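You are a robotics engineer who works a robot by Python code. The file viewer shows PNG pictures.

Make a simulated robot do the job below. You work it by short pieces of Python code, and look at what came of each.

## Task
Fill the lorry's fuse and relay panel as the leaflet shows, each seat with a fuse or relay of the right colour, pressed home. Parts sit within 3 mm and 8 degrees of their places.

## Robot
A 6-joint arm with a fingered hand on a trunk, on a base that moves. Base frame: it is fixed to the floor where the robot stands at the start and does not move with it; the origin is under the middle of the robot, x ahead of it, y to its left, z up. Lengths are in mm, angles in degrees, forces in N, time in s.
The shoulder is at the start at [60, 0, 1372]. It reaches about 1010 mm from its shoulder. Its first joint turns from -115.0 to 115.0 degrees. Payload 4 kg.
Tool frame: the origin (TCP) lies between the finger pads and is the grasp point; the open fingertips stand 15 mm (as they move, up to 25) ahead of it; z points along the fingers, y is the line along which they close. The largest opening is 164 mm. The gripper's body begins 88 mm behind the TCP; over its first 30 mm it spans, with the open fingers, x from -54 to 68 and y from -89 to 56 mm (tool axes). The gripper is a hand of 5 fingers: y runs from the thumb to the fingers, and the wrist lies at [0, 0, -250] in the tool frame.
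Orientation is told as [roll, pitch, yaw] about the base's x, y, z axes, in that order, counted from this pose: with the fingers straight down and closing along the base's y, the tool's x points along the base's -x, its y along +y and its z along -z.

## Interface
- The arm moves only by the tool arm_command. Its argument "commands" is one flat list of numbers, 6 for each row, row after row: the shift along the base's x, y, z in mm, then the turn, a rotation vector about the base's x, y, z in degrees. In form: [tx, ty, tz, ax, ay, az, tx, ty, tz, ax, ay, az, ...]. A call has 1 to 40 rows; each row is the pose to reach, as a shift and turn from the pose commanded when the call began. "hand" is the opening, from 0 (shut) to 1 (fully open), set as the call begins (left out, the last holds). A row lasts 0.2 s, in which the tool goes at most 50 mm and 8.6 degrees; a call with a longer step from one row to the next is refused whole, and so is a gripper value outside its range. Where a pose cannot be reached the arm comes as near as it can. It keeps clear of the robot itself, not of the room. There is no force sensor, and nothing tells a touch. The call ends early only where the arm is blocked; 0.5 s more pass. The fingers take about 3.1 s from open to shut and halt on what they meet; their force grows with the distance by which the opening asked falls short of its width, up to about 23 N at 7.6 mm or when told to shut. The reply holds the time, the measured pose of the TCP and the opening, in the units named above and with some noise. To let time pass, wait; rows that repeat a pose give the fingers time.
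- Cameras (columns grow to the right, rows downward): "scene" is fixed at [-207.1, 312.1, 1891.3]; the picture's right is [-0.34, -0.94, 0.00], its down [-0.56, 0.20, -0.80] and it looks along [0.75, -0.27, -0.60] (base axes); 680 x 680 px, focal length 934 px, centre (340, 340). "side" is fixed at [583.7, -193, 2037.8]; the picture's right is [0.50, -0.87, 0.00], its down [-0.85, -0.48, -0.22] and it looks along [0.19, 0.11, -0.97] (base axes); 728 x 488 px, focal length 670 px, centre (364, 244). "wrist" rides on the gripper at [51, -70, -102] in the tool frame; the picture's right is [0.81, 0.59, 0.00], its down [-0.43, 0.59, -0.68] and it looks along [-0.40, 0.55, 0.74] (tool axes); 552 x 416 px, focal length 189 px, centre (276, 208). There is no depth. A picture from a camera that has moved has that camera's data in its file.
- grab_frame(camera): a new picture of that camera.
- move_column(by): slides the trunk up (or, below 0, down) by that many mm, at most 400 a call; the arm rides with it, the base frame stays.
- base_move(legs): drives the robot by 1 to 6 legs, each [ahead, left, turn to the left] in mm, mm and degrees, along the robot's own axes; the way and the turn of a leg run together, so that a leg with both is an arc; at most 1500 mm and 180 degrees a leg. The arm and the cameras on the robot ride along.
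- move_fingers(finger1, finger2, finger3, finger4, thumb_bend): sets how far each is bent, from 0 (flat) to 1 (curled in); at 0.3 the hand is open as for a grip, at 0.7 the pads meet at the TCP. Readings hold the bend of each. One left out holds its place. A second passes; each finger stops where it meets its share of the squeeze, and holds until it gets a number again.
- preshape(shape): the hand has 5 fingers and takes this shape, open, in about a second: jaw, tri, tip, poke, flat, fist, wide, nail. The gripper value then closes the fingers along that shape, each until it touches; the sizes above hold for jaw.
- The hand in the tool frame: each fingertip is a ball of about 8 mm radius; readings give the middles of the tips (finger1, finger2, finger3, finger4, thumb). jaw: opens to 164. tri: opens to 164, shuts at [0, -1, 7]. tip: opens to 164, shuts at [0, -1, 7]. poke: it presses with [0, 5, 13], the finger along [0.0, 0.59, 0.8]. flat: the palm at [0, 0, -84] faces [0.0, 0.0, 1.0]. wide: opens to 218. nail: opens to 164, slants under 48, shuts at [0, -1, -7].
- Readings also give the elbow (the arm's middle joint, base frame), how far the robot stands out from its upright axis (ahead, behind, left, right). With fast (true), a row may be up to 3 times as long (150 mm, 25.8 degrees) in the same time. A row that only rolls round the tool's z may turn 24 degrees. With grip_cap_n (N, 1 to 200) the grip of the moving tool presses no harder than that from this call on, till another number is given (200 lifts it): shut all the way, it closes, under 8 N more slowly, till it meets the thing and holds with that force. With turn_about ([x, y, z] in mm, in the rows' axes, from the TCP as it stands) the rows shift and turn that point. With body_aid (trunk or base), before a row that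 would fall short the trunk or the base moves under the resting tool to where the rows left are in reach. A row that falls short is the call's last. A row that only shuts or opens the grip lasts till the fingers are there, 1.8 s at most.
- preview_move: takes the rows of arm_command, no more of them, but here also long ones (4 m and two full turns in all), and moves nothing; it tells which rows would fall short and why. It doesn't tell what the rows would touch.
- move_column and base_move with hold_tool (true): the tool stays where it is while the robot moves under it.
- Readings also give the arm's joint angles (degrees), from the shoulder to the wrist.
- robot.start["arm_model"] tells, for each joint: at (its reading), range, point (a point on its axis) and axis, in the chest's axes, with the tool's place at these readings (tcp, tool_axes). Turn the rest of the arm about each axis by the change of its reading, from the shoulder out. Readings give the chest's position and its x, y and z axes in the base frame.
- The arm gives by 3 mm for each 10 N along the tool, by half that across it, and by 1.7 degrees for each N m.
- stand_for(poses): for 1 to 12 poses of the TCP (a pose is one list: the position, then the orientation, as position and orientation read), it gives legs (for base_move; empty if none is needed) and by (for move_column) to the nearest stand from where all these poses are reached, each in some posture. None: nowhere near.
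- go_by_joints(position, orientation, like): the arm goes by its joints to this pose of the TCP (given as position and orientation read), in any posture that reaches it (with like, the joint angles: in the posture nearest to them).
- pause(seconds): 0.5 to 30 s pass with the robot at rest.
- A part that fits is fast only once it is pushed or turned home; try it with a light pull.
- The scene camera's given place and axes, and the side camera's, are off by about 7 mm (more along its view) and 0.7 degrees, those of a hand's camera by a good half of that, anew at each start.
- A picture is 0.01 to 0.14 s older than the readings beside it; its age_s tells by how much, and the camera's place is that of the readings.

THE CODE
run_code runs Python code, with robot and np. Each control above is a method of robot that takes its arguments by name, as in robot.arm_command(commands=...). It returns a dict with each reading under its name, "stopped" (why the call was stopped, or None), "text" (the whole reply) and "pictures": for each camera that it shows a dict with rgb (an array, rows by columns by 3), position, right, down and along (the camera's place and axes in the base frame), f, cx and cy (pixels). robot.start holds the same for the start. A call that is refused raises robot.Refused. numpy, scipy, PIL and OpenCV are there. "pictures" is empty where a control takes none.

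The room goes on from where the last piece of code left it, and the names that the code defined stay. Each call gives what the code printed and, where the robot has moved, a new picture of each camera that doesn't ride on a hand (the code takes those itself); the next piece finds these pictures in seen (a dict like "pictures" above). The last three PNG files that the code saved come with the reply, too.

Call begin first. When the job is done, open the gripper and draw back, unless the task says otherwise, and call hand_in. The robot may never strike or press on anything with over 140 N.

Request:
begin()

```text
The code runs in /workdir/runs/start0.
time_s: 0.0
position: [376.4, -356.2, 1214.4]
orientation: [0.0, 0.0, 0.0]
width: 163.6
shape: jaw
bend: [0.3, 0.3, 0.3, 0.3, 0.3]
fingertips: [[84.7, -28.4, 6.8], [52.7, 72.7, 6.8], [-52.5, 73.1, 6.7], [-85.4, -27.9, 7.9], [0.3, -90.3, 7.3]]
joint angles: [48.4, 17.4, 0.0, 112.9, 0.0, 49.7, -138.4]
elbow: [155.7, -107.1, 1697.0]
trunk travel left (down, up): [-900.0, 90.0]
robot x, y, heading: [-0.7, 2.0, -0.1]
stands out: [474.0, 321.0, 308.0, 456.0]
chest position: [0.3, 0.3, 1371.4]
chest axes: [[1.0, 0.0, -0.0008], [0.0, 1.0, 0.0004], [0.0008, -0.0004, 1.0]]
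at 0 s; pictures: scene, side
```

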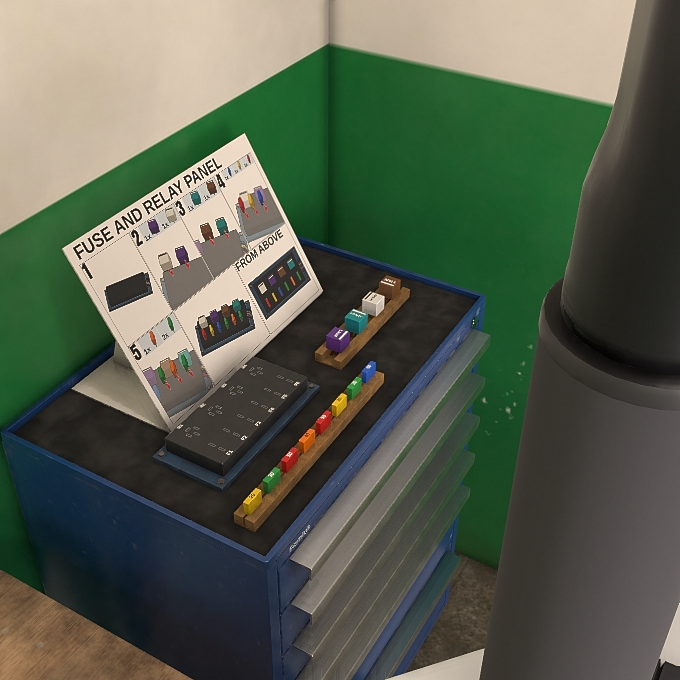

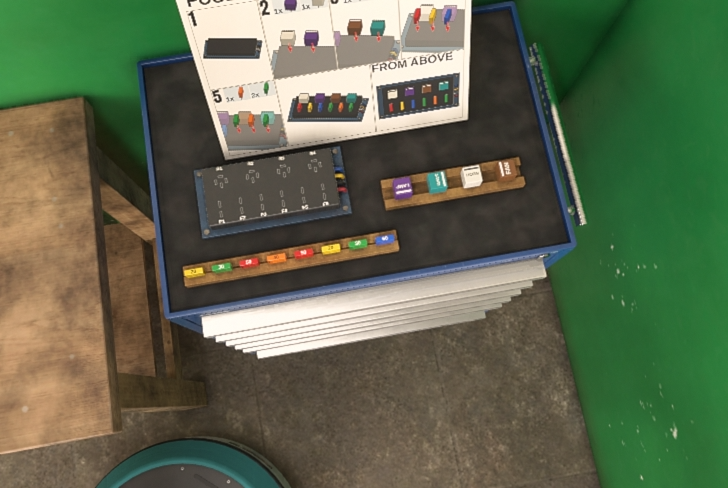

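```python
import numpy as np, cv2
from PIL import Image
print(robot.start.keys())
for k,v in robot.start.items():
    if k not in('pictures','text'): print(k,v)
P=robot.start['pictures']
for k,v in P.items(): print(k,{a:b for a,b in v.items() if a!='rgb'})
def crop(rgb,x0,y0,x1,y1,s,name):
    im=Image.fromarray(rgb[y0:y1,x0:x1]).resize((int((x1-x0)*s),int((y1-y0)*s)),Image.BICUBIC); im.save(name)
crop(P['scene']['rgb'],50,120,340,440,4,'a.png')
crop(P['side']['rgb'],170,0,540,300,4,'b.png')
w=robot.grab_frame(camera='wrist')
print(w.keys())
Image.fromarray(w['pictures']['wrist']['rgb']).save('c.png')
```

```text
dict_keys(['stopped', 'text', 'time_s', 'position', 'orientation', 'width', 'shape', 'bend', 'fingertips', 'joint angles', 'elbow', 'trunk travel left (down, up)', 'robot x, y, heading', 'stands out', 'chest position', 'chest axes', 'pictures', 'arm_model'])
stopped None
time_s 0.0
position [376.4, -356.2, 1214.4]
orientation [0.0, 0.0, 0.0]
width 163.6
shape jaw
bend [0.3, 0.3, 0.3, 0.3, 0.3]
fingertips [[84.7, -28.4, 6.8], [52.7, 72.7, 6.8], [-52.5, 73.1, 6.7], [-85.4, -27.9, 7.9], [0.3, -90.3, 7.3]]
joint angles [48.4, 17.4, 0.0, 112.9, 0.0, 49.7, -138.4]
elbow [155.7, -107.1, 1697.0]
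trunk travel left (down, up) [-900.0, 90.0]
robot x, y, heading [-0.7, 2.0, -0.1]
stands out [474.0, 321.0, 308.0, 456.0]
chest position [0.3, 0.3, 1371.4]
chest axes [[1.0, 0.0, -0.0008], [0.0, 1.0, 0.0004], [0.0008, -0.0004, 1.0]]
arm_model {'at': [48.43, 17.42, 0.0, 112.88, 0.0, 49.7, -138.43], 'range': [[-112.0, 112.0], [-18.0, 155.0], [0.0, 0.0], [2.0, 147.0], [-164.0, 164.0], [-81.0, 81.0], [-172.0, 172.0]], 'point': [[59.0, 0.5, -99.6], [59.0, 0.5, 0.4], [79.9, -23.1, 101.4], [153.5, -106.2, 325.4], [235.7, -198.8, 271.5], [375.0, -355.7, 93.9], [375.0, -355.8, 23.9]], 'axis': [[0.0008, -0.0004, -1.0], [0.7481, 0.6636, 0.0003], [0.0, 0.0, 0.0], [0.7481, 0.6636, 0.0003], [0.5066, -0.5708, -0.6462], [0.7481, 0.6636, 0.0003], [0.0007, -0.0004, -1.0]], 'slides': [False, False, False, False, False, False, False], 'tcp': [375.1, -355.8, -156.1], 'tool_axes': [[-1.0, 0.0, -0.0007], [0.0, 1.0, -0.0004], [0.0007, -0.0004, -1.0]]}
scene {'position': array([-207.1,  312.1, 1891.3]), 'right': array([-0.3374, -0.9414,  0.    ]), 'down': array([-0.5629,  0.2018, -0.8015]), 'along': array([ 0.7545, -0.2705, -0.598 ]), 'f': 934.1, 'cx': 340.0, 'cy': 340.0, 'age_s': 0.036}
wrist {'position': array([ 326.2, -427.5, 1315.9]), 'right': array([-0.808 ,  0.5891,  0.0017]), 'down': array([0.4344, 0.5937, 0.6774]), 'along': array([ 0.398 ,  0.5481, -0.7357]), 'f': 189.2, 'cx': 276.0, 'cy': 208.0, 'age_s': 0.026}
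side {'position': array([ 583.7, -193. , 2037.8]), 'right': array([ 0.4976, -0.8674,  0.    ]), 'down': array([-0.8452, -0.4849, -0.2247]), 'along': array([ 0.1949,  0.1118, -0.9744]), 'f': 670.4, 'cx': 364.0, 'cy': 244.0, 'age_s': 0.046}
dict_keys(['stopped', 'text', 'taken', 'pictures'])
at 0 s; pictures: a.png, b.png, c.png
```

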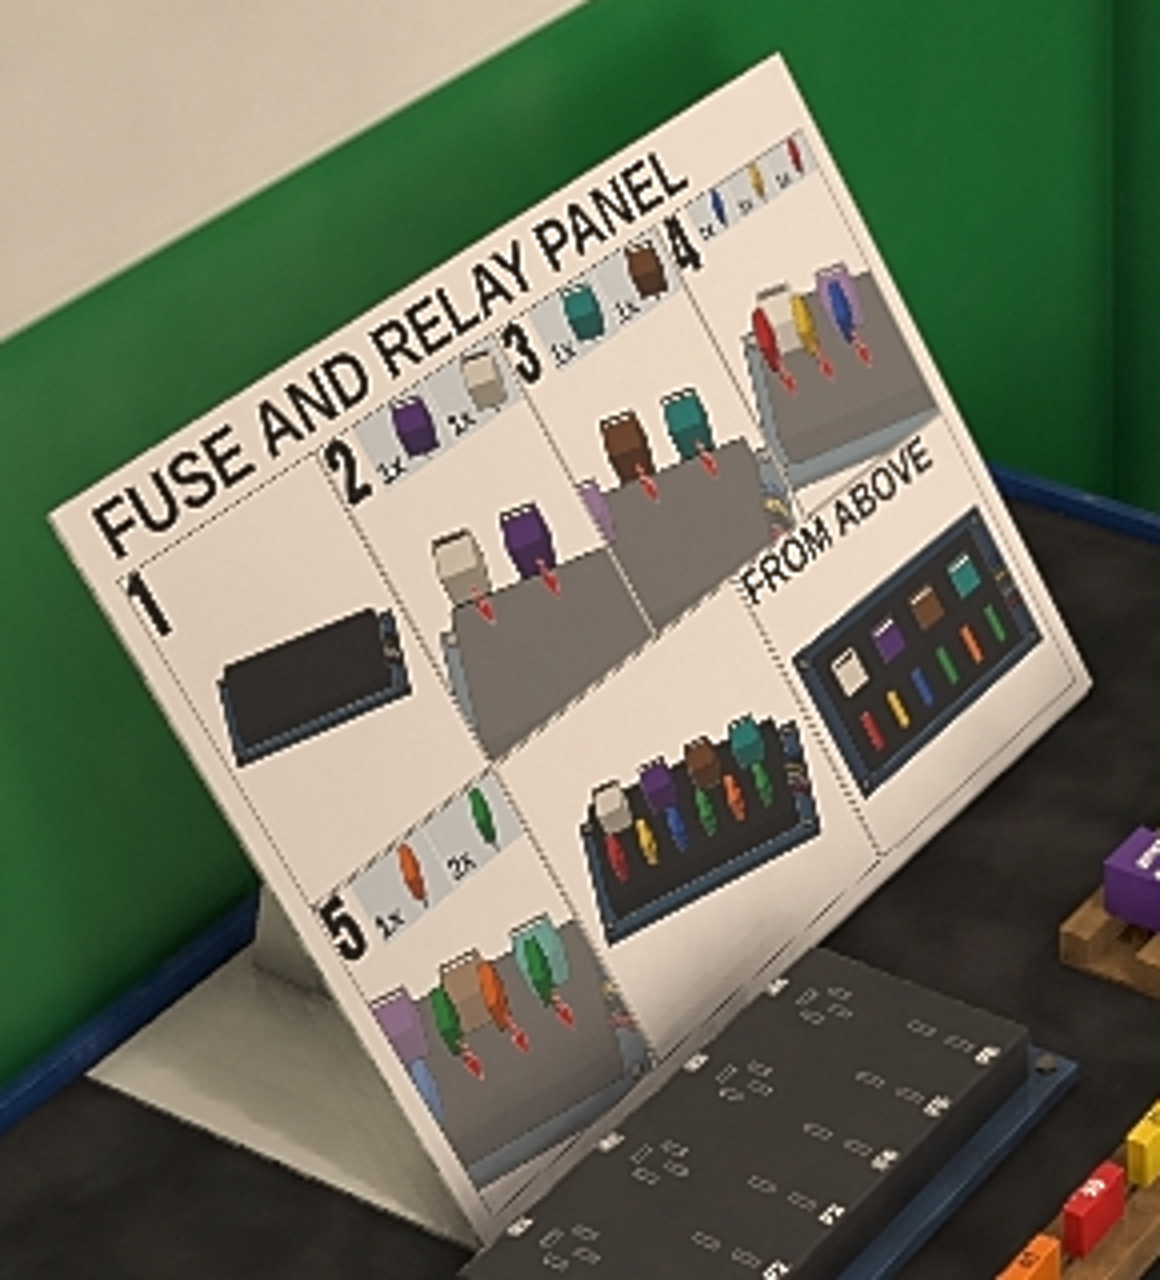

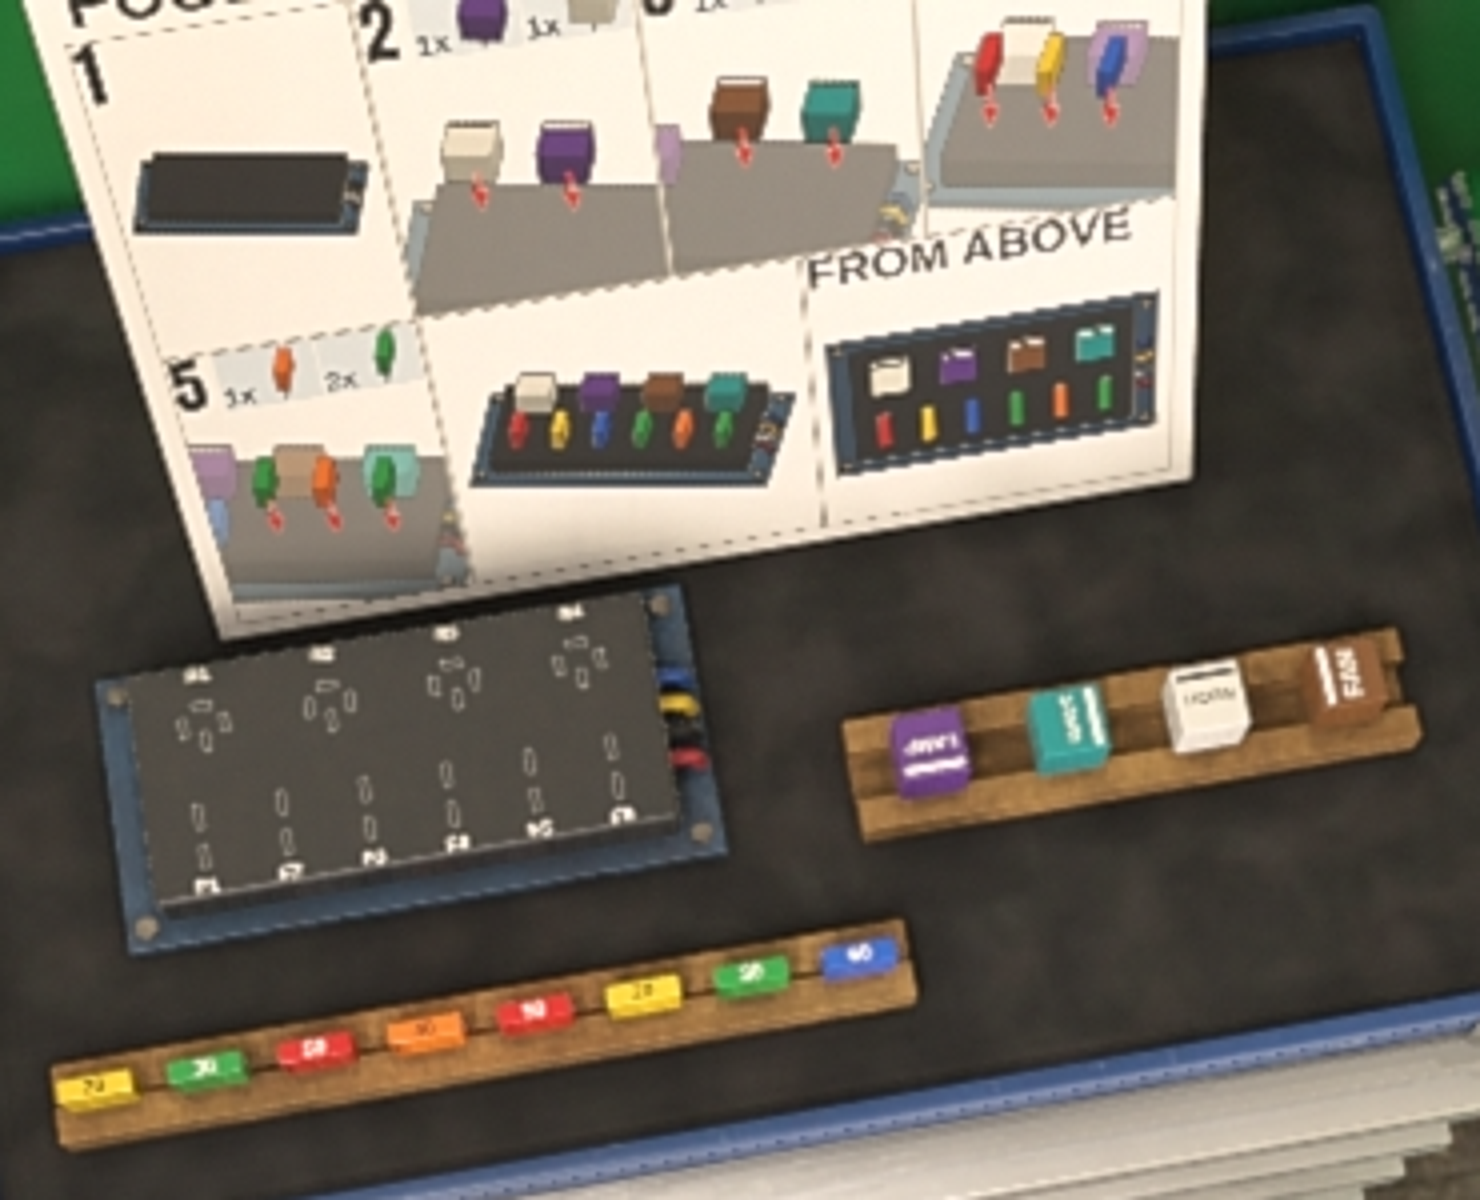

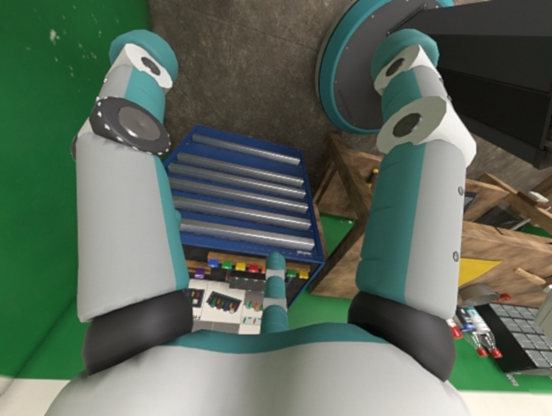

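```python
def grab(cam,n=1):
    fr=[robot.grab_frame(camera=cam)['pictures'][cam] for i in range(n)]
    p=dict(fr[-1]); p['rgb']=np.clip(np.mean([f['rgb'].astype(float) for f in fr],0)+.5,0,255).astype(np.uint8); return p
from PIL import ImageDraw
def gcrop(rgb,x0,y0,x1,y1,s,name=None,step=10,pts=None,gamma=1.0):
    a=rgb[y0:y1,x0:x1]
    if gamma!=1: a=(255*(a/255.)**gamma).astype(np.uint8)
    im=Image.fromarray(a).resize((int((x1-x0)*s),int((y1-y0)*s)),Image.BICUBIC)
    d=ImageDraw.Draw(im)
    if step:
        for x in range((x0//step+1)*step,x1,step):
            X=(x-x0+.5)*s; d.line([X,0,X,6],fill=(255,255,0)); d.text((X+2,6),str(x),fill=(255,255,0))
        for y in range((y0//step+1)*step,y1,step):
            Y=(y-y0+.5)*s; d.line([0,Y,6,Y],fill=(255,255,0)); d.text((8,Y-4),str(y),fill=(255,255,0))
    if pts is not None:
        for p in pts:
            X=(p[0]-x0+.5)*s;Y=(p[1]-y0+.5)*s
            d.line([X-4,Y,X+4,Y],fill=(255,0,255));d.line([X,Y-4,X,Y+4],fill=(255,0,255))
    if name: im.save(name)
    return im
S0=grab('scene',8); D0=grab('side',8)
gcrop(S0['rgb'],140,340,330,500,7,'a.png',gamma=.7)
gcrop(D0['rgb'],180,130,360,250,8,'b.png',gamma=.7)
gcrop(S0['rgb'],220,265,420,540,5,'c.png',gamma=.8)
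```

```text
at 0 s; pictures: a.png, b.png, c.png
```

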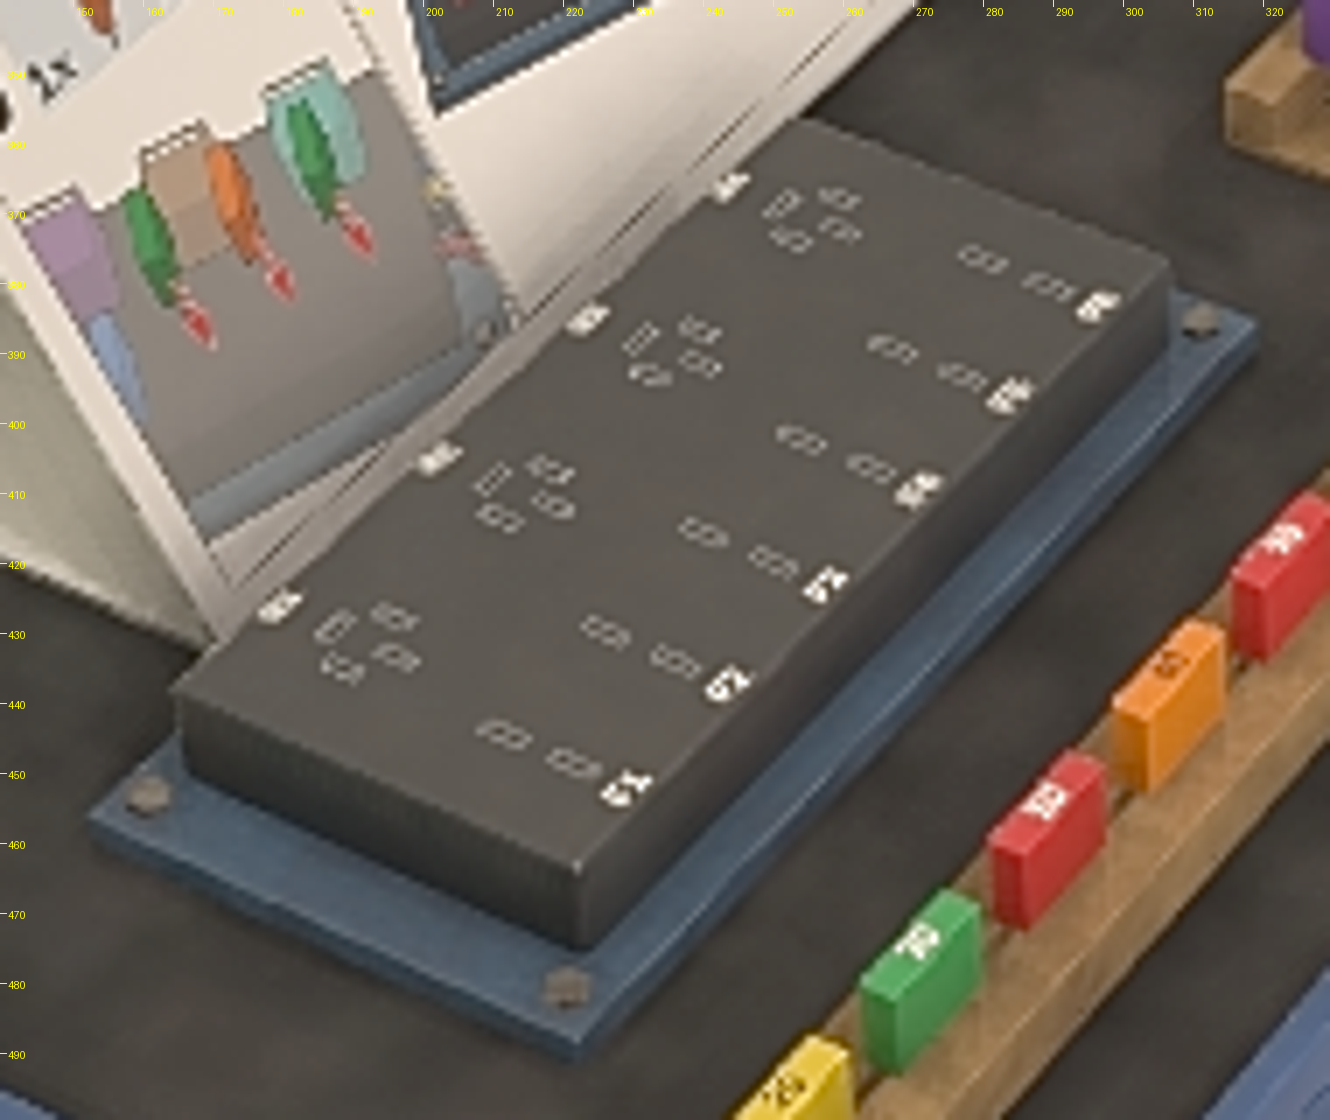

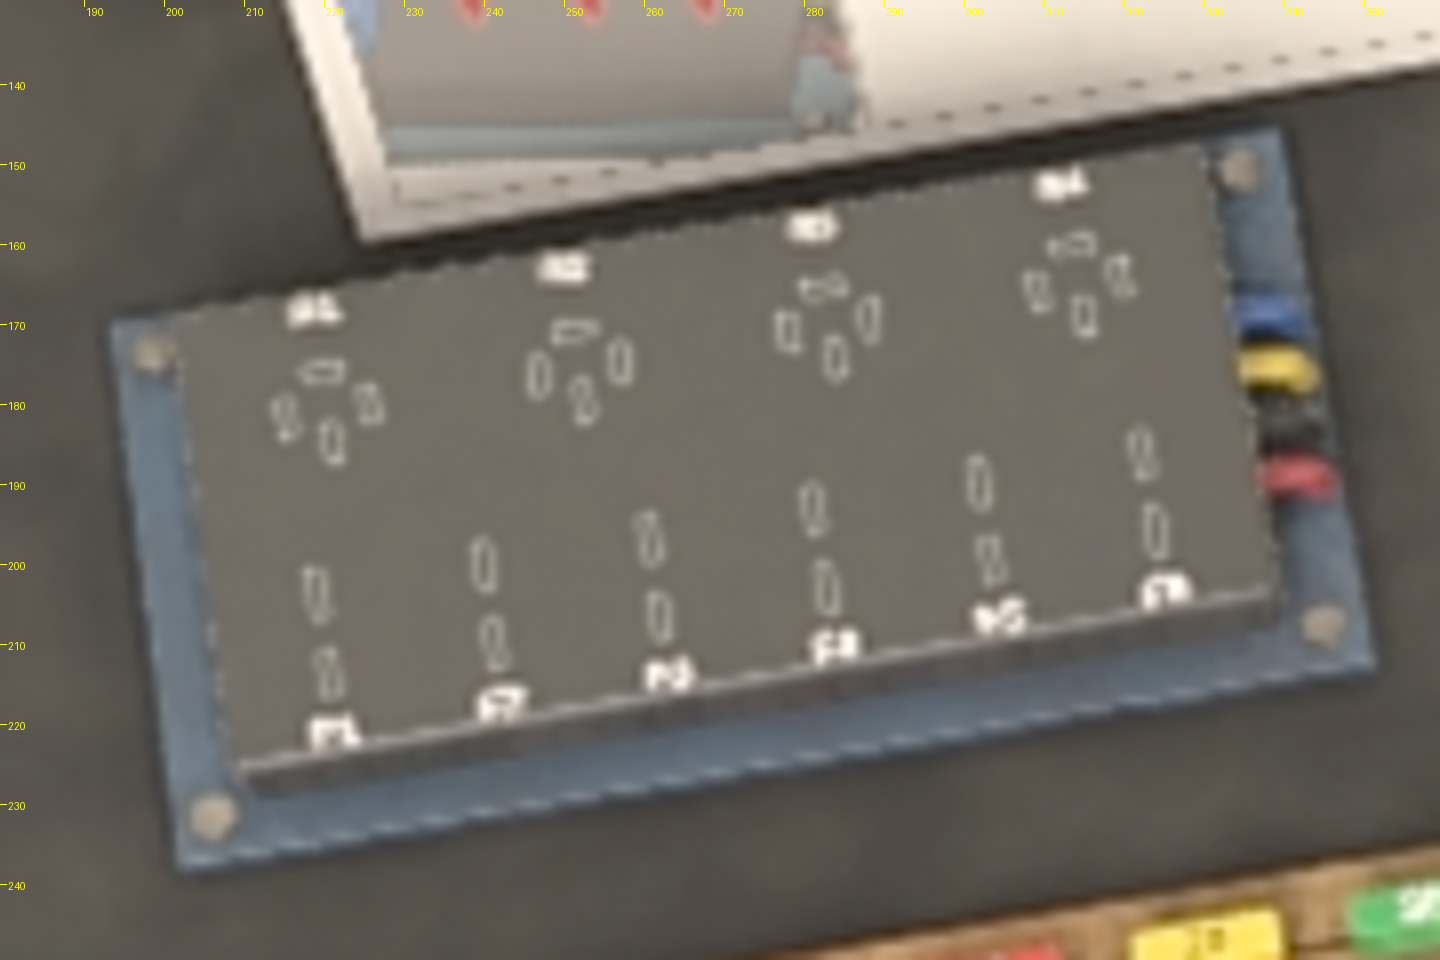

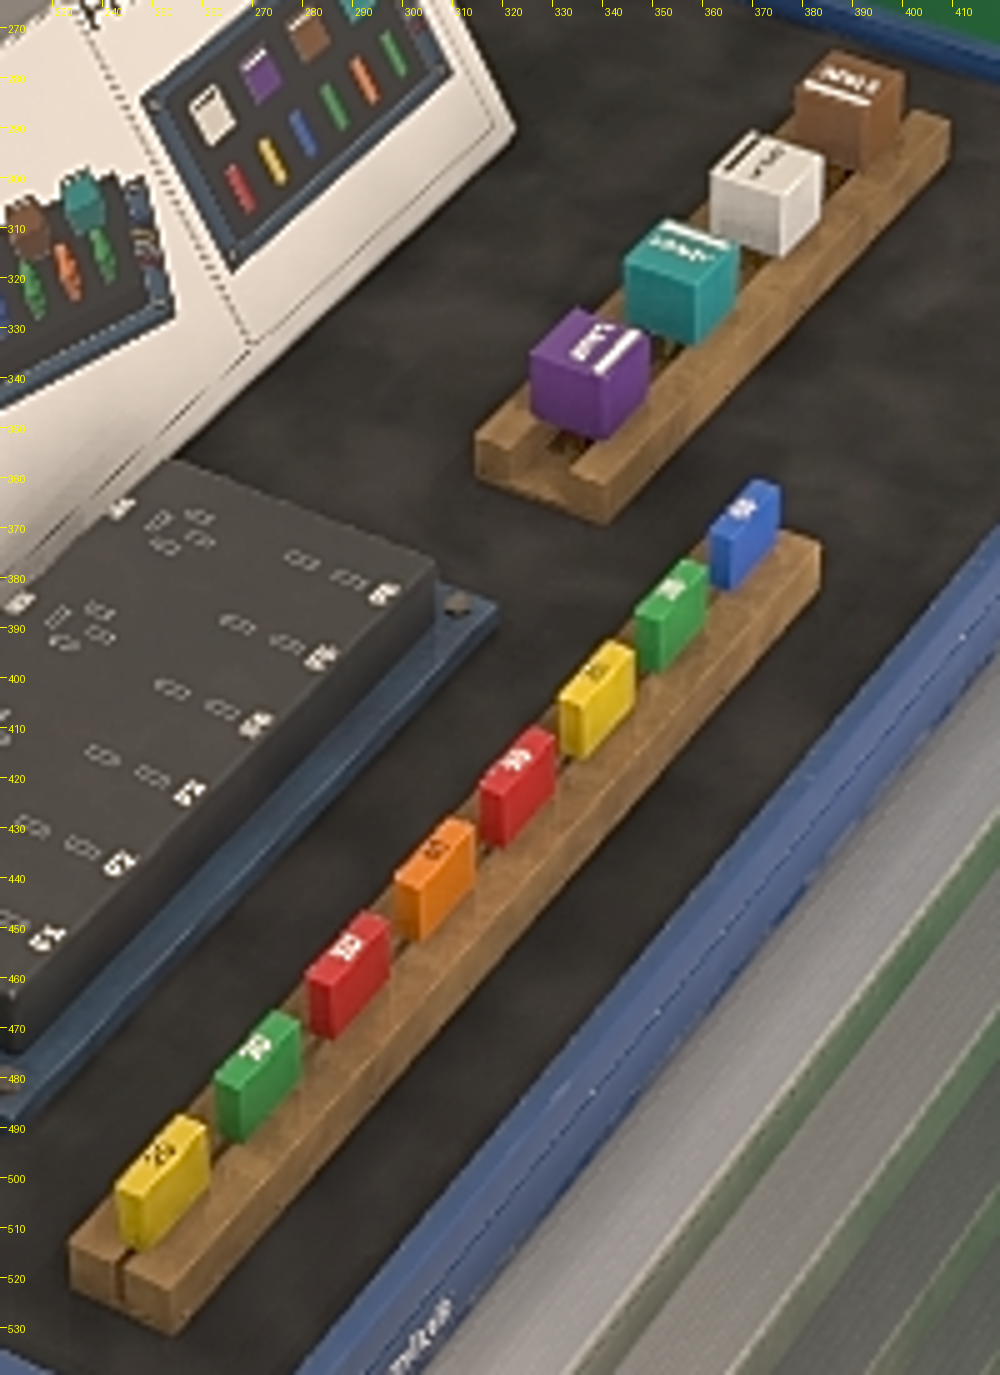

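```python
np.set_printoptions(precision=2,suppress=True,linewidth=160)
def ray(c,u,v):
    d=np.array(c['along'])+np.array(c['right'])*(u-c['cx'])/c['f']+np.array(c['down'])*(v-c['cy'])/c['f']
    return np.array(c['position'],float),d/np.linalg.norm(d)
def proj(c,X):
    X=np.atleast_2d(X)-c['position']; z=X@c['along']
    return np.stack([c['cx']+c['f']*(X@c['right'])/z,c['cy']+c['f']*(X@c['down'])/z],1)
def tri(obs):
    A=np.zeros((3,3));b=np.zeros(3);R=[]
    for c,u,v in obs:
        o,d=ray(c,u,v);M=np.eye(3)-np.outer(d,d);A+=M;b+=M@o;R.append((o,M))
    X=np.linalg.solve(A,b)
    return X,[float(np.linalg.norm(M@(X-o))) for o,M in R]
def onz(c,u,v,z):
    o,d=ray(c,u,v);return o+d*(z-o[2])/d[2]
raw={'sFL':(566,988,213,816),'sBL':(148,797,153,354),'sFR':(1200,321,1323,624),'cFL':(578,866,236,765),
'R1t':(335,627,322,372),'R1l':(343,669,286,418),'R1r':(394,616,368,403),'R1b':(396,658,332,443),
'R2t':(492,479,575,331),'R2l':(500,518,539,376),'R2r':(550,468,620,361),'R2b':(553,506,584,401),
'R3t':(641,339,824,287),'R3l':(650,375,788,331),'R3r':(699,328,869,317),'R3b':(700,364,836,358),
'R4t':(781,205,1072,245),'R4l':(793,240,1038,291),'R4r':(839,196,1119,275),'R4b':(839,229,1084,316),
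'F1a':(504,734,317,594),'F1b':(574,762,328,674),'F2a':(605,629,484,563),'F2b':(675,659,494,644),
'F3a':(703,531,650,538),'F3b':(773,561,660,616),'F4a':(801,438,813,508),'F4b':(871,467,826,588),
'F5a':(892,349,979,483),'F5b':(962,376,990,560),'F6a':(982,258,1142,453),'F6b':(1049,285,1155,531)}
PX={k:((140+a/7,340+b/7),(180+c/8,130+d/8)) for k,(a,b,c,d) in raw.items()}
for k,(s,d) in PX.items():
    X,e=tri([(S0,*s),(D0,*d)]); print(k,X,np.round(e,1))
gcrop(D0['rgb'],370,140,540,220,8,'a.png',gamma=.9)
gcrop(D0['rgb'],175,220,410,300,6,'b.png',gamma=.9)
gcrop(S0['rgb'],305,265,420,375,10,'c.png',gamma=.9)
```

```text
sFL [685.67 159.69 988.38] [2.3 2.3]
sBL [762.3  224.29 989.85] [3.6 3.6]
sFR [830.42 -15.77 993.18] [1.6 1.6]
cFL [ 694.4   153.66 1010.89] [2.1 2.1]
R1t [ 771.62  182.63 1014.59] [3.2 3.2]
R1l [ 759.92  183.78 1013.89] [3. 3.]
R1r [ 770.63  170.96 1014.85] [3.1 3.1]
R1b [ 760.18  173.15 1013.33] [3. 3.]
R2t [ 804.11  142.99 1015.27] [3.2 3.2]
R2l [ 792.5   144.25 1014.77] [3.1 3.1]
R2r [ 802.96  131.35 1015.91] [2.9 2.9]
R2b [ 792.4   133.42 1014.96] [2.9 2.9]
R3t [ 836.51  103.78 1016.23] [2.8 2.8]
R3l [ 824.89  105.05 1016.06] [2.6 2.6]
R3r [ 835.12   91.98 1017.2 ] [2.3 2.3]
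R3b [ 825.05   94.07 1015.71] [2.8 2.8]
R4t [ 868.57   64.69 1017.55] [2.7 2.7]
R4l [ 856.78   65.51 1017.2 ] [2.5 2.5]
R4r [ 867.4    52.65 1017.93] [2.1 2.1]
R4b [ 856.99   55.05 1017.1 ] [2.7 2.7]
F1a [ 731.97  158.42 1013.32] [2.6 2.6]
F1b [ 719.12  147.52 1013.82] [2.7 2.7]
F2a [ 753.76  132.66 1014.38] [2.6 2.6]
F2b [ 740.52  121.89 1014.5 ] [2.5 2.5]
F3a [ 774.61  106.77 1015.13] [2.9 2.9]
F3b [ 761.67   96.17 1014.94] [2.4 2.4]
F4a [ 795.59   81.09 1015.79] [2.2 2.2]
F4b [ 782.69   70.1  1015.35] [2. 2.]
F5a [ 816.65   55.33 1015.7 ] [2.4 2.4]
F5b [ 803.67   44.58 1015.86] [1.8 1.8]
F6a [ 837.63   29.67 1017.3 ] [2.1 2.1]
F6b [ 824.92   19.02 1016.88] [1.8 1.8]
at 0 s; pictures: a.png, b.png, c.png
```

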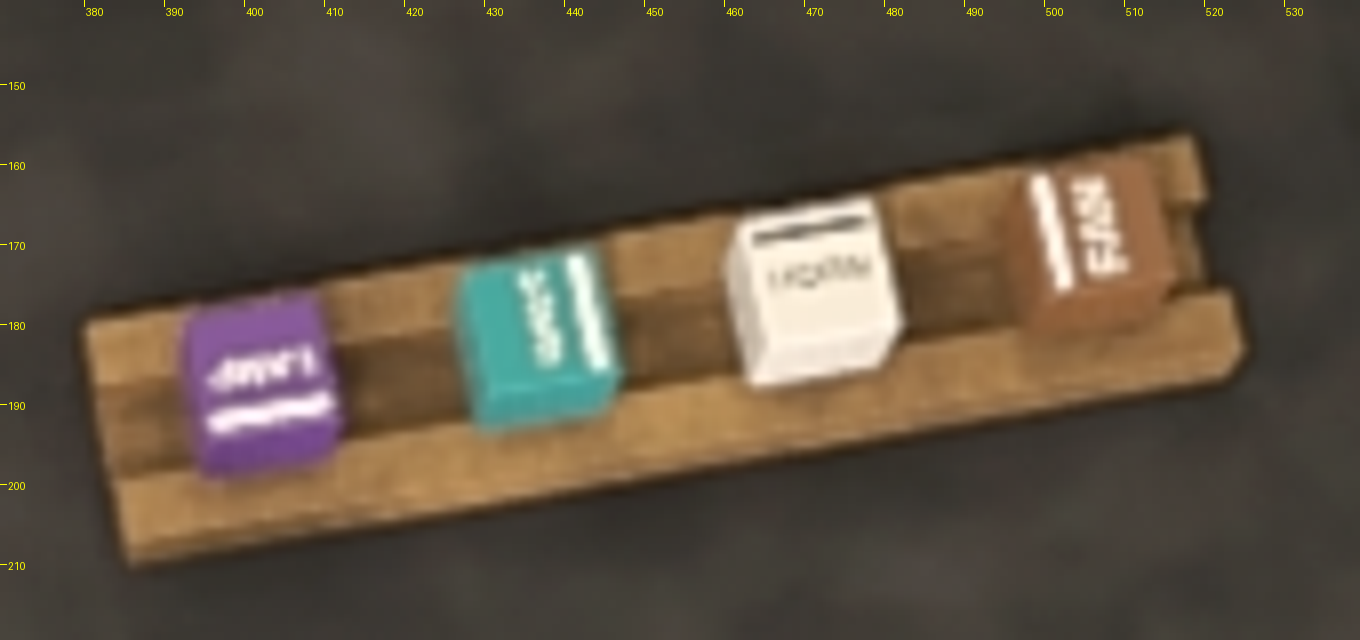

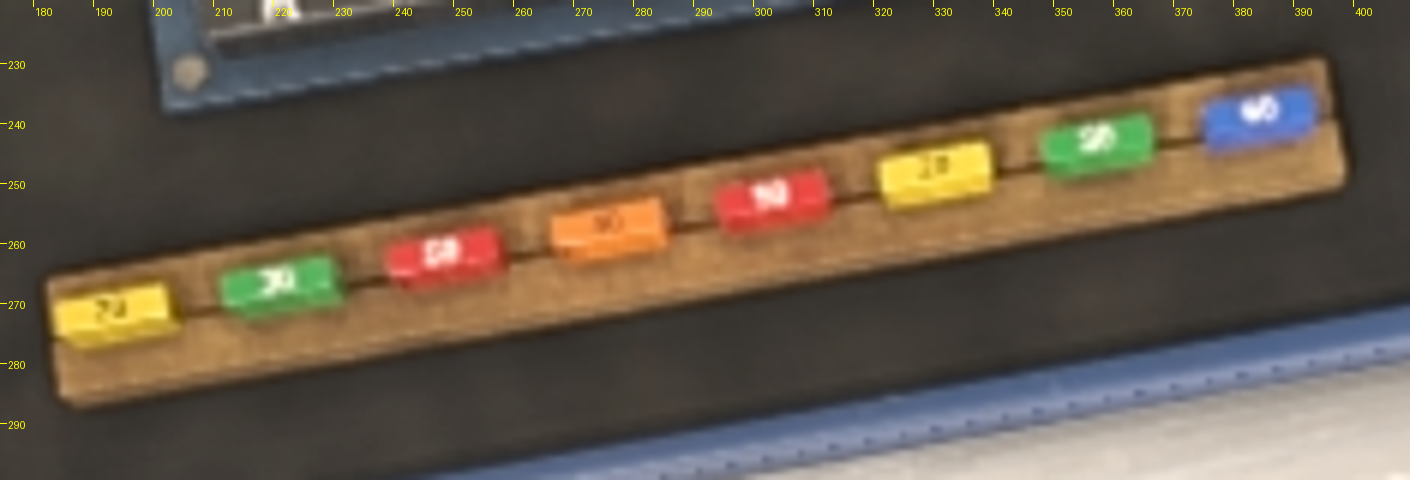

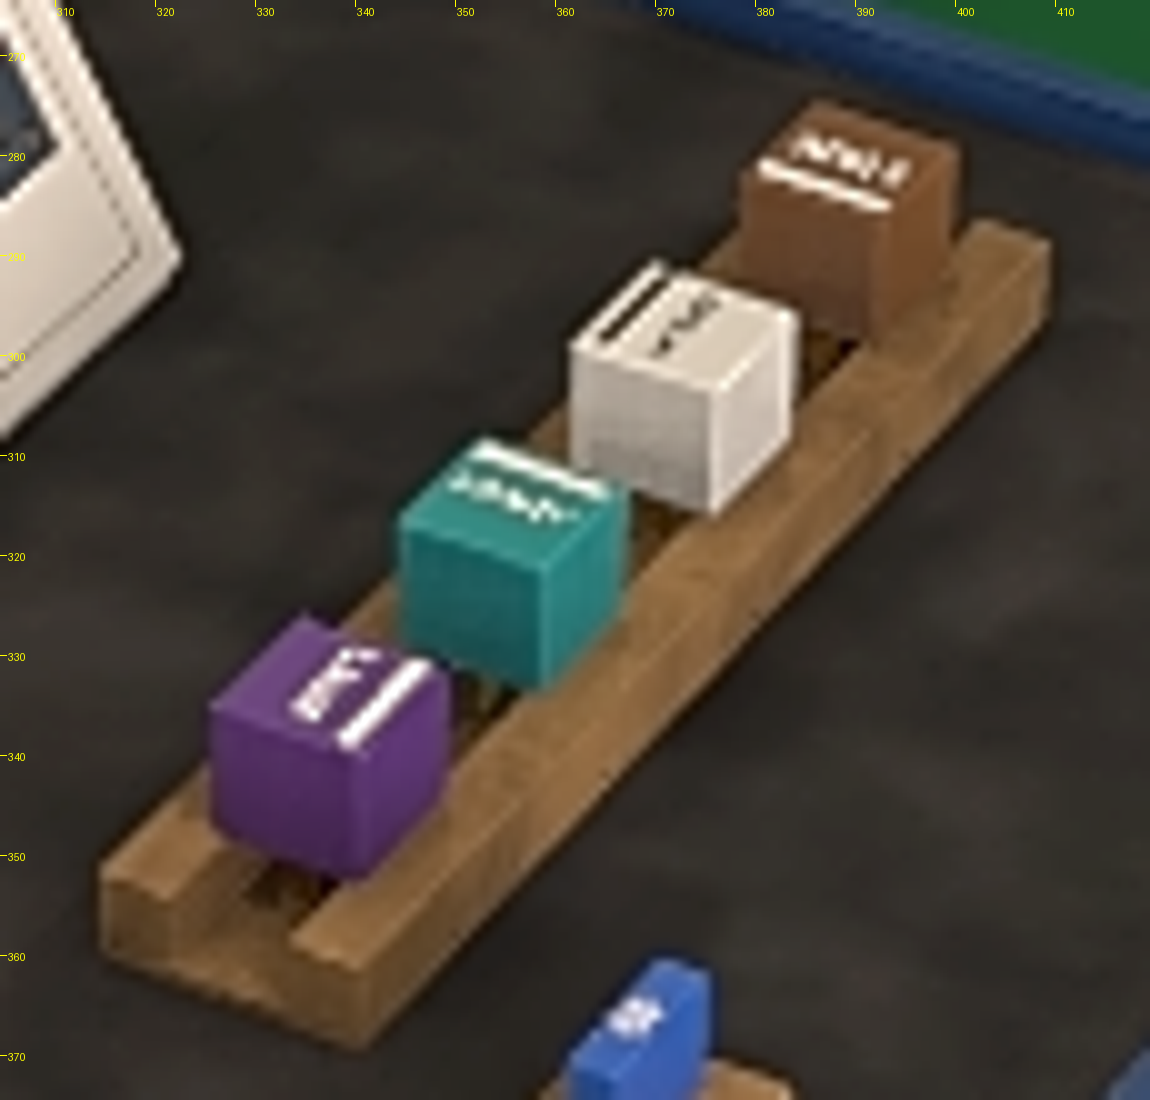

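```python
# part top centres
rel={'purple':((305+33.2/1+0-0,0),(0,0))}
def c_s(X,Y): return (305+X/10,265+Y/10)
def c_d(X,Y): return (370+X/8,140+Y/8)
prs={'purple_bar':(c_s(385,703),c_d(270,413)),'teal_bar':(c_s(541,471),c_d(588,312)),'white_bar':(c_s(633,309),c_d(809,230)),'brown_bar':(c_s(824,186),c_d(1052,233))}
for k,(s,d) in prs.items():
    X,e=tri([(S0,*s),(D0,*d)]); print(k,X,np.round(e,1))
fs=[(160,1155),(257,1048),(348,947),(434,851),(517,760),(596,672),(672,588),(743,507)]
fd=[(111,310),(277,281),(442,252),(607,223),(770,195),(934,166),(1097,138),(1259,110)]
for a,b in zip(fs,fd):
    X,e=tri([(S0,220+a[0]/5,265+a[1]/5),(D0,175+b[0]/6,220+b[1]/6)]); print(X,np.round(e,1))
print('leaflet BR',tri([(S0,323.2,291),(D0,468,119.5)]))
print('leaflet BL',tri([(S0,170,431),(D0,225,159.5)]))
print('cab FL',tri([(S0,268,562),(D0,166,318)]))
print('cab FR',tri([(S0,486,297),(D0,576,244)]))
print('cab BL',tri([(S0,2,432),(D0,138,62)]))
print('cab BR',onz(D0,516,3,990))
for p in [(85,97),(118,428),(0,452)]:
    print('table',[onz(D0,*p,z) for z in (750,850,900)])
print('handles',onz(D0,204,335,930),onz(D0,546,277,930),onz(D0,258,358,200),onz(D0,485,319,200))
print('base',onz(D0,190,438,250),onz(D0,97,487,250),onz(D0,290,487,250))
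print('wall',onz(D0,549,280,0),onz(D0,597,487,0))
print('leg',onz(D0,205,382,0),onz(D0,205,405,0))
# leaflet top corners: assume above the same lateral line
u=np.array([.634,-.773,0]);v=np.array([.773,.634,0])
for top,bot in [((62.5,248.5),tri([(S0,170,431),(D0,225,159.5)])[0]),((245,133),tri([(S0,323.2,291),(D0,468,119.5)])[0])]:
    o,d=ray(S0,*top);t=((bot-o)@u)/(d@u);X=o+t*d;print('top',X,(X-bot)@v,X[2]-bot[2],'bot uv',bot@u,bot@v)
for k in ['R1t','R1l','R4t','F1a','F1b','F6a']:
    X=tri([(S0,*PX[k][0]),(D0,*PX[k][1])])[0];print(k,X@u,X@v)
```

```text
purple_bar [ 890.78  -88.39 1028.14] [1.1 1.1]
teal_bar [ 939.89 -132.83 1029.29] [1.1 1.1]
white_bar [ 976.15 -162.72 1030.8 ] [1.2 1.2]
brown_bar [ 998.8  -205.15 1031.75] [0.6 0.6]
[ 619.44  133.38 1015.93] [2. 2.]
[ 647.02   99.68 1017.12] [1.7 1.7]
[ 674.55   66.33 1018.05] [1.5 1.5]
[ 702.2    33.09 1018.72] [1.4 1.4]
[ 729.31   -0.08 1019.66] [1.2 1.2]
[ 756.85  -33.32 1020.55] [1. 1.]
[ 784.02  -66.55 1021.63] [0.9 0.9]
[ 811.18  -99.4  1022.92] [0.9 0.9]
leaflet BR (array([1065.06, -115.65,  994.64]), [2.4433404235021605, 2.4433404235021188])
leaflet BL (array([805.92, 202.57, 988.03]), [4.32242997094509, 4.322429970945116])
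cab FL (array([536.2 , 139.09, 984.51]), [0.6671802428314398, 0.6671802428312679])
cab FR (array([ 960.07, -369.56,  992.57]), [2.6975579654196924, 2.6975579654198043])
cab BL (array([880.9 , 427.55, 989.83]), [5.355898902839088, 5.355898902839015])
cab BR [1300.77  -88.12  990.  ]
table [array([824.72, 613.13, 750.  ]), array([806.  , 550.54, 850.  ]), array([796.65, 519.24, 900.  ])]
table [array([310.66, 176.16, 750.  ]), array([331.86, 147.5 , 850.  ]), array([342.46, 133.16, 900.  ])]
table [array([167.42, 340.21, 750.  ]), array([199.74, 298.81, 850.  ]), array([215.91, 278.11, 900.  ])]
handles [541.16  85.9  930.  ] [ 907.89 -358.87  930.  ] [533.79 109.17 200.  ] [ 933.33 -375.03  200.  ]
base [276.11 145.17 250.  ] [ 59.41 283.64 250.  ] [ 301.97 -139.18  250.  ]
wall [1176.22 -510.3     0.  ] [ 702.36 -898.28    0.  ]
leg [389.84 241.67   0.  ] [333.83 205.44   0.  ]
top [ 923.42  298.93 1245.84] 151.91834774978267 257.80462215568684 bot uv 354.37169560828056 751.4042056663105
top [1180.22  -21.2  1252.91] 148.90362565696262 258.26565832701533 bot uv 764.6443886413016 749.9673134070246
R1t 348.034729498822 712.2497533158509
R1l 339.7264257548244 703.9342583661632
R4t 500.6712150495171 712.4177853743913
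F1a 341.61186876421004 666.2556785348914
F1b 341.8896090717721 649.4024696587791
F6a 508.12479868398816 666.302713084644
at 0 s; pictures: none, as the robot has not moved
```

```python
def show(r,keys=('time_s','stopped','position','orientation','width','shape','bend','fingertips','joint angles','robot x, y, heading','stands out','trunk travel left (down, up)')):
    for k in keys:
        if k in r: print(k,r[k])
p1=450*u
r=robot.base_move(legs=[[float(p1[0]),float(p1[1]),0],[0,0,39.4]])
show(r); print(r['text'])
Image.fromarray(grab('wrist')['rgb']).save('c.png')
```

```text
time_s 4.4
stopped None
position [799.8, -378.6, 1214.7]
orientation [0.0, 0.2, 39.6]
width 163.6
shape jaw
bend [0.3, 0.3, 0.3, 0.3, 0.3]
fingertips [[84.7, -28.4, 6.8], [52.7, 72.7, 6.8], [-52.5, 73.1, 6.7], [-85.4, -27.9, 7.9], [0.3, -90.3, 7.3]]
joint angles [48.4, 17.4, 0.0, 112.8, -0.1, 49.8, -138.3]
robot x, y, heading [285.8, -347.0, 39.2]
stands out [474.0, 338.0, 310.0, 455.0]
trunk travel left (down, up) [-900.0, 90.0]
time_s: 4.4
position: [799.8, -378.6, 1214.7]
orientation: [0.0, 0.2, 39.6]
width: 163.6
shape: jaw
bend: [0.3, 0.3, 0.3, 0.3, 0.3]
fingertips: [[84.7, -28.4, 6.8], [52.7, 72.7, 6.8], [-52.5, 73.1, 6.7], [-85.4, -27.9, 7.9], [0.3, -90.3, 7.3]]
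joint angles: [48.4, 17.4, 0.0, 112.8, -0.1, 49.8, -138.3]
elbow: [470.6, -327.9, 1697.0]
trunk travel left (down, up): [-900.0, 90.0]
robot x, y, heading: [285.8, -347.0, 39.2]
stands out: [474.0, 338.0, 310.0, 455.0]
chest position: [283.4, -343.4, 1370.6]
chest axes: [[0.7717, 0.6359, -0.0008], [-0.6359, 0.7717, 0.0001], [0.0007, 0.0004, 1.0]]
at 4 s; pictures: scene, side, c.png
```

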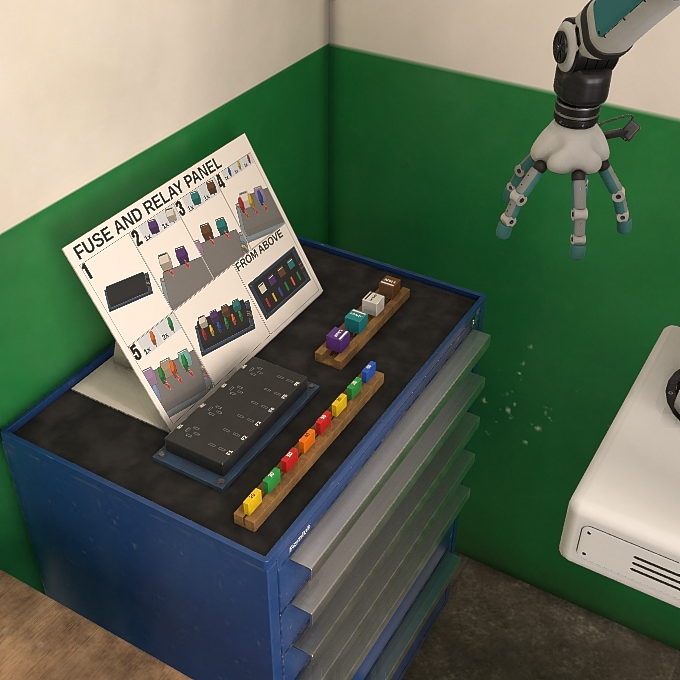

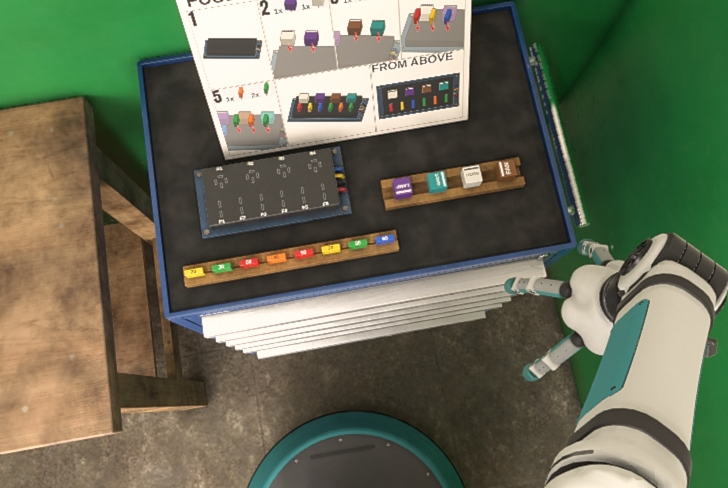

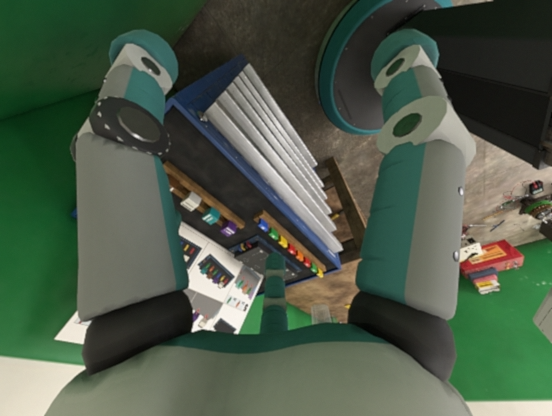

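```python
r=robot.base_move(legs=[[100,0,0]])
show(r)
ims=[]
for sh in ['tri','tip','nail']:
    r=robot.preshape(shape=sh); print(sh); show(r,('width','bend','fingertips'))
    for h in (0.25,0.05):
        r=robot.arm_command(commands=[0]*6*3,hand=h); print(h); show(r,('width','bend','fingertips'))
        print(list(r['pictures'].keys()))
    s=grab('scene')['rgb'];w=grab('wrist')['rgb']
    ims.append(np.hstack([cv2.resize(s[60:268,430:680],None,fx=2,fy=2,interpolation=cv2.INTER_CUBIC),w]))
Image.fromarray(np.vstack(ims)).save('c.png')
```

```text
time_s 6.2
stopped None
position [878.8, -314.8, 1215.1]
orientation [0.1, 0.1, 39.6]
width 163.6
shape jaw
bend [0.3, 0.3, 0.3, 0.3, 0.3]
fingertips [[84.7, -28.4, 6.8], [52.7, 72.7, 6.8], [-52.5, 73.1, 6.7], [-85.4, -27.9, 7.9], [0.3, -90.3, 7.3]]
joint angles [48.4, 17.5, 0.0, 112.8, 0.0, 49.8, -138.4]
robot x, y, heading [359.4, -283.4, 39.7]
stands out [474.0, 322.0, 311.0, 456.0]
trunk travel left (down, up) [-900.0, 90.0]
tri
width 163.6
bend [0.0, 0.3, 0.3, 0.0, 0.26]
fingertips [[111.2, -36.1, -8.9], [52.7, 72.7, 6.8], [-52.5, 73.1, 6.7], [-111.4, -35.8, -8.9], [0.3, -90.3, 7.3]]
0.25
width 41.0
bend [0.0, 0.6, 0.6, 0.0, 0.6]
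fingertips [[112.6, -36.8, -11.1], [16.6, 22.5, 6.8], [-16.0, 22.7, 7.5], [-112.6, -37.3, -10.3], [-0.1, -28.2, 6.4]]
[]
0.05
width 8.4
bend [0.0, 0.68, 0.68, 0.0, 0.68]
fingertips [[111.1, -35.7, -11.2], [6.3, 8.8, 6.0], [-7.5, 9.4, 5.5], [-112.2, -36.4, -10.6], [-0.5, -11.5, 6.3]]
[]
tip
width 154.9
bend [0.0, 0.32, 0.32, 0.0, 0.32]
fingertips [[112.7, -35.9, -10.9], [51.6, 69.7, 6.9], [-50.8, 69.8, 8.1], [-113.3, -35.6, -10.8], [0.1, -87.7, 7.5]]
0.25
width 41.3
bend [0.0, 0.6, 0.6, 0.0, 0.6]
fingertips [[112.7, -35.9, -10.9], [16.8, 23.3, 5.7], [-17.7, 22.7, 6.0], [-113.3, -35.6, -10.8], [-0.3, -29.5, 6.3]]
[]
0.05
width 8.9
bend [0.0, 0.68, 0.68, 0.0, 0.68]
fingertips [[112.0, -35.6, -10.9], [7.9, 8.5, 6.0], [-7.8, 9.0, 6.3], [-111.9, -36.4, -11.0], [-0.1, -12.6, 6.1]]
[]
nail
width 155.0
bend [0.0, 0.32, 0.32, 0.0, 0.32]
fingertips [[113.4, -36.0, -11.1], [50.6, 70.2, 7.5], [-51.1, 69.3, 8.1], [-112.7, -35.9, -11.0], [-0.6, -88.6, 7.7]]
0.25
width 40.0
bend [0.0, 0.65, 0.65, 0.0, 0.54]
fingertips [[112.5, -37.0, -10.7], [15.5, 23.3, -7.9], [-15.6, 22.6, -7.7], [-112.8, -37.3, -10.3], [-0.2, -28.7, -7.9]]
[]
0.05
width 8.5
bend [0.0, 0.73, 0.73, 0.04, 0.62]
fingertips [[112.0, -36.5, -10.9], [6.7, 9.4, -7.4], [-7.4, 9.9, -7.4], [-108.9, -36.2, -8.4], [-0.3, -11.7, -6.9]]
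[]
at 26 s; pictures: scene, side, c.png
```

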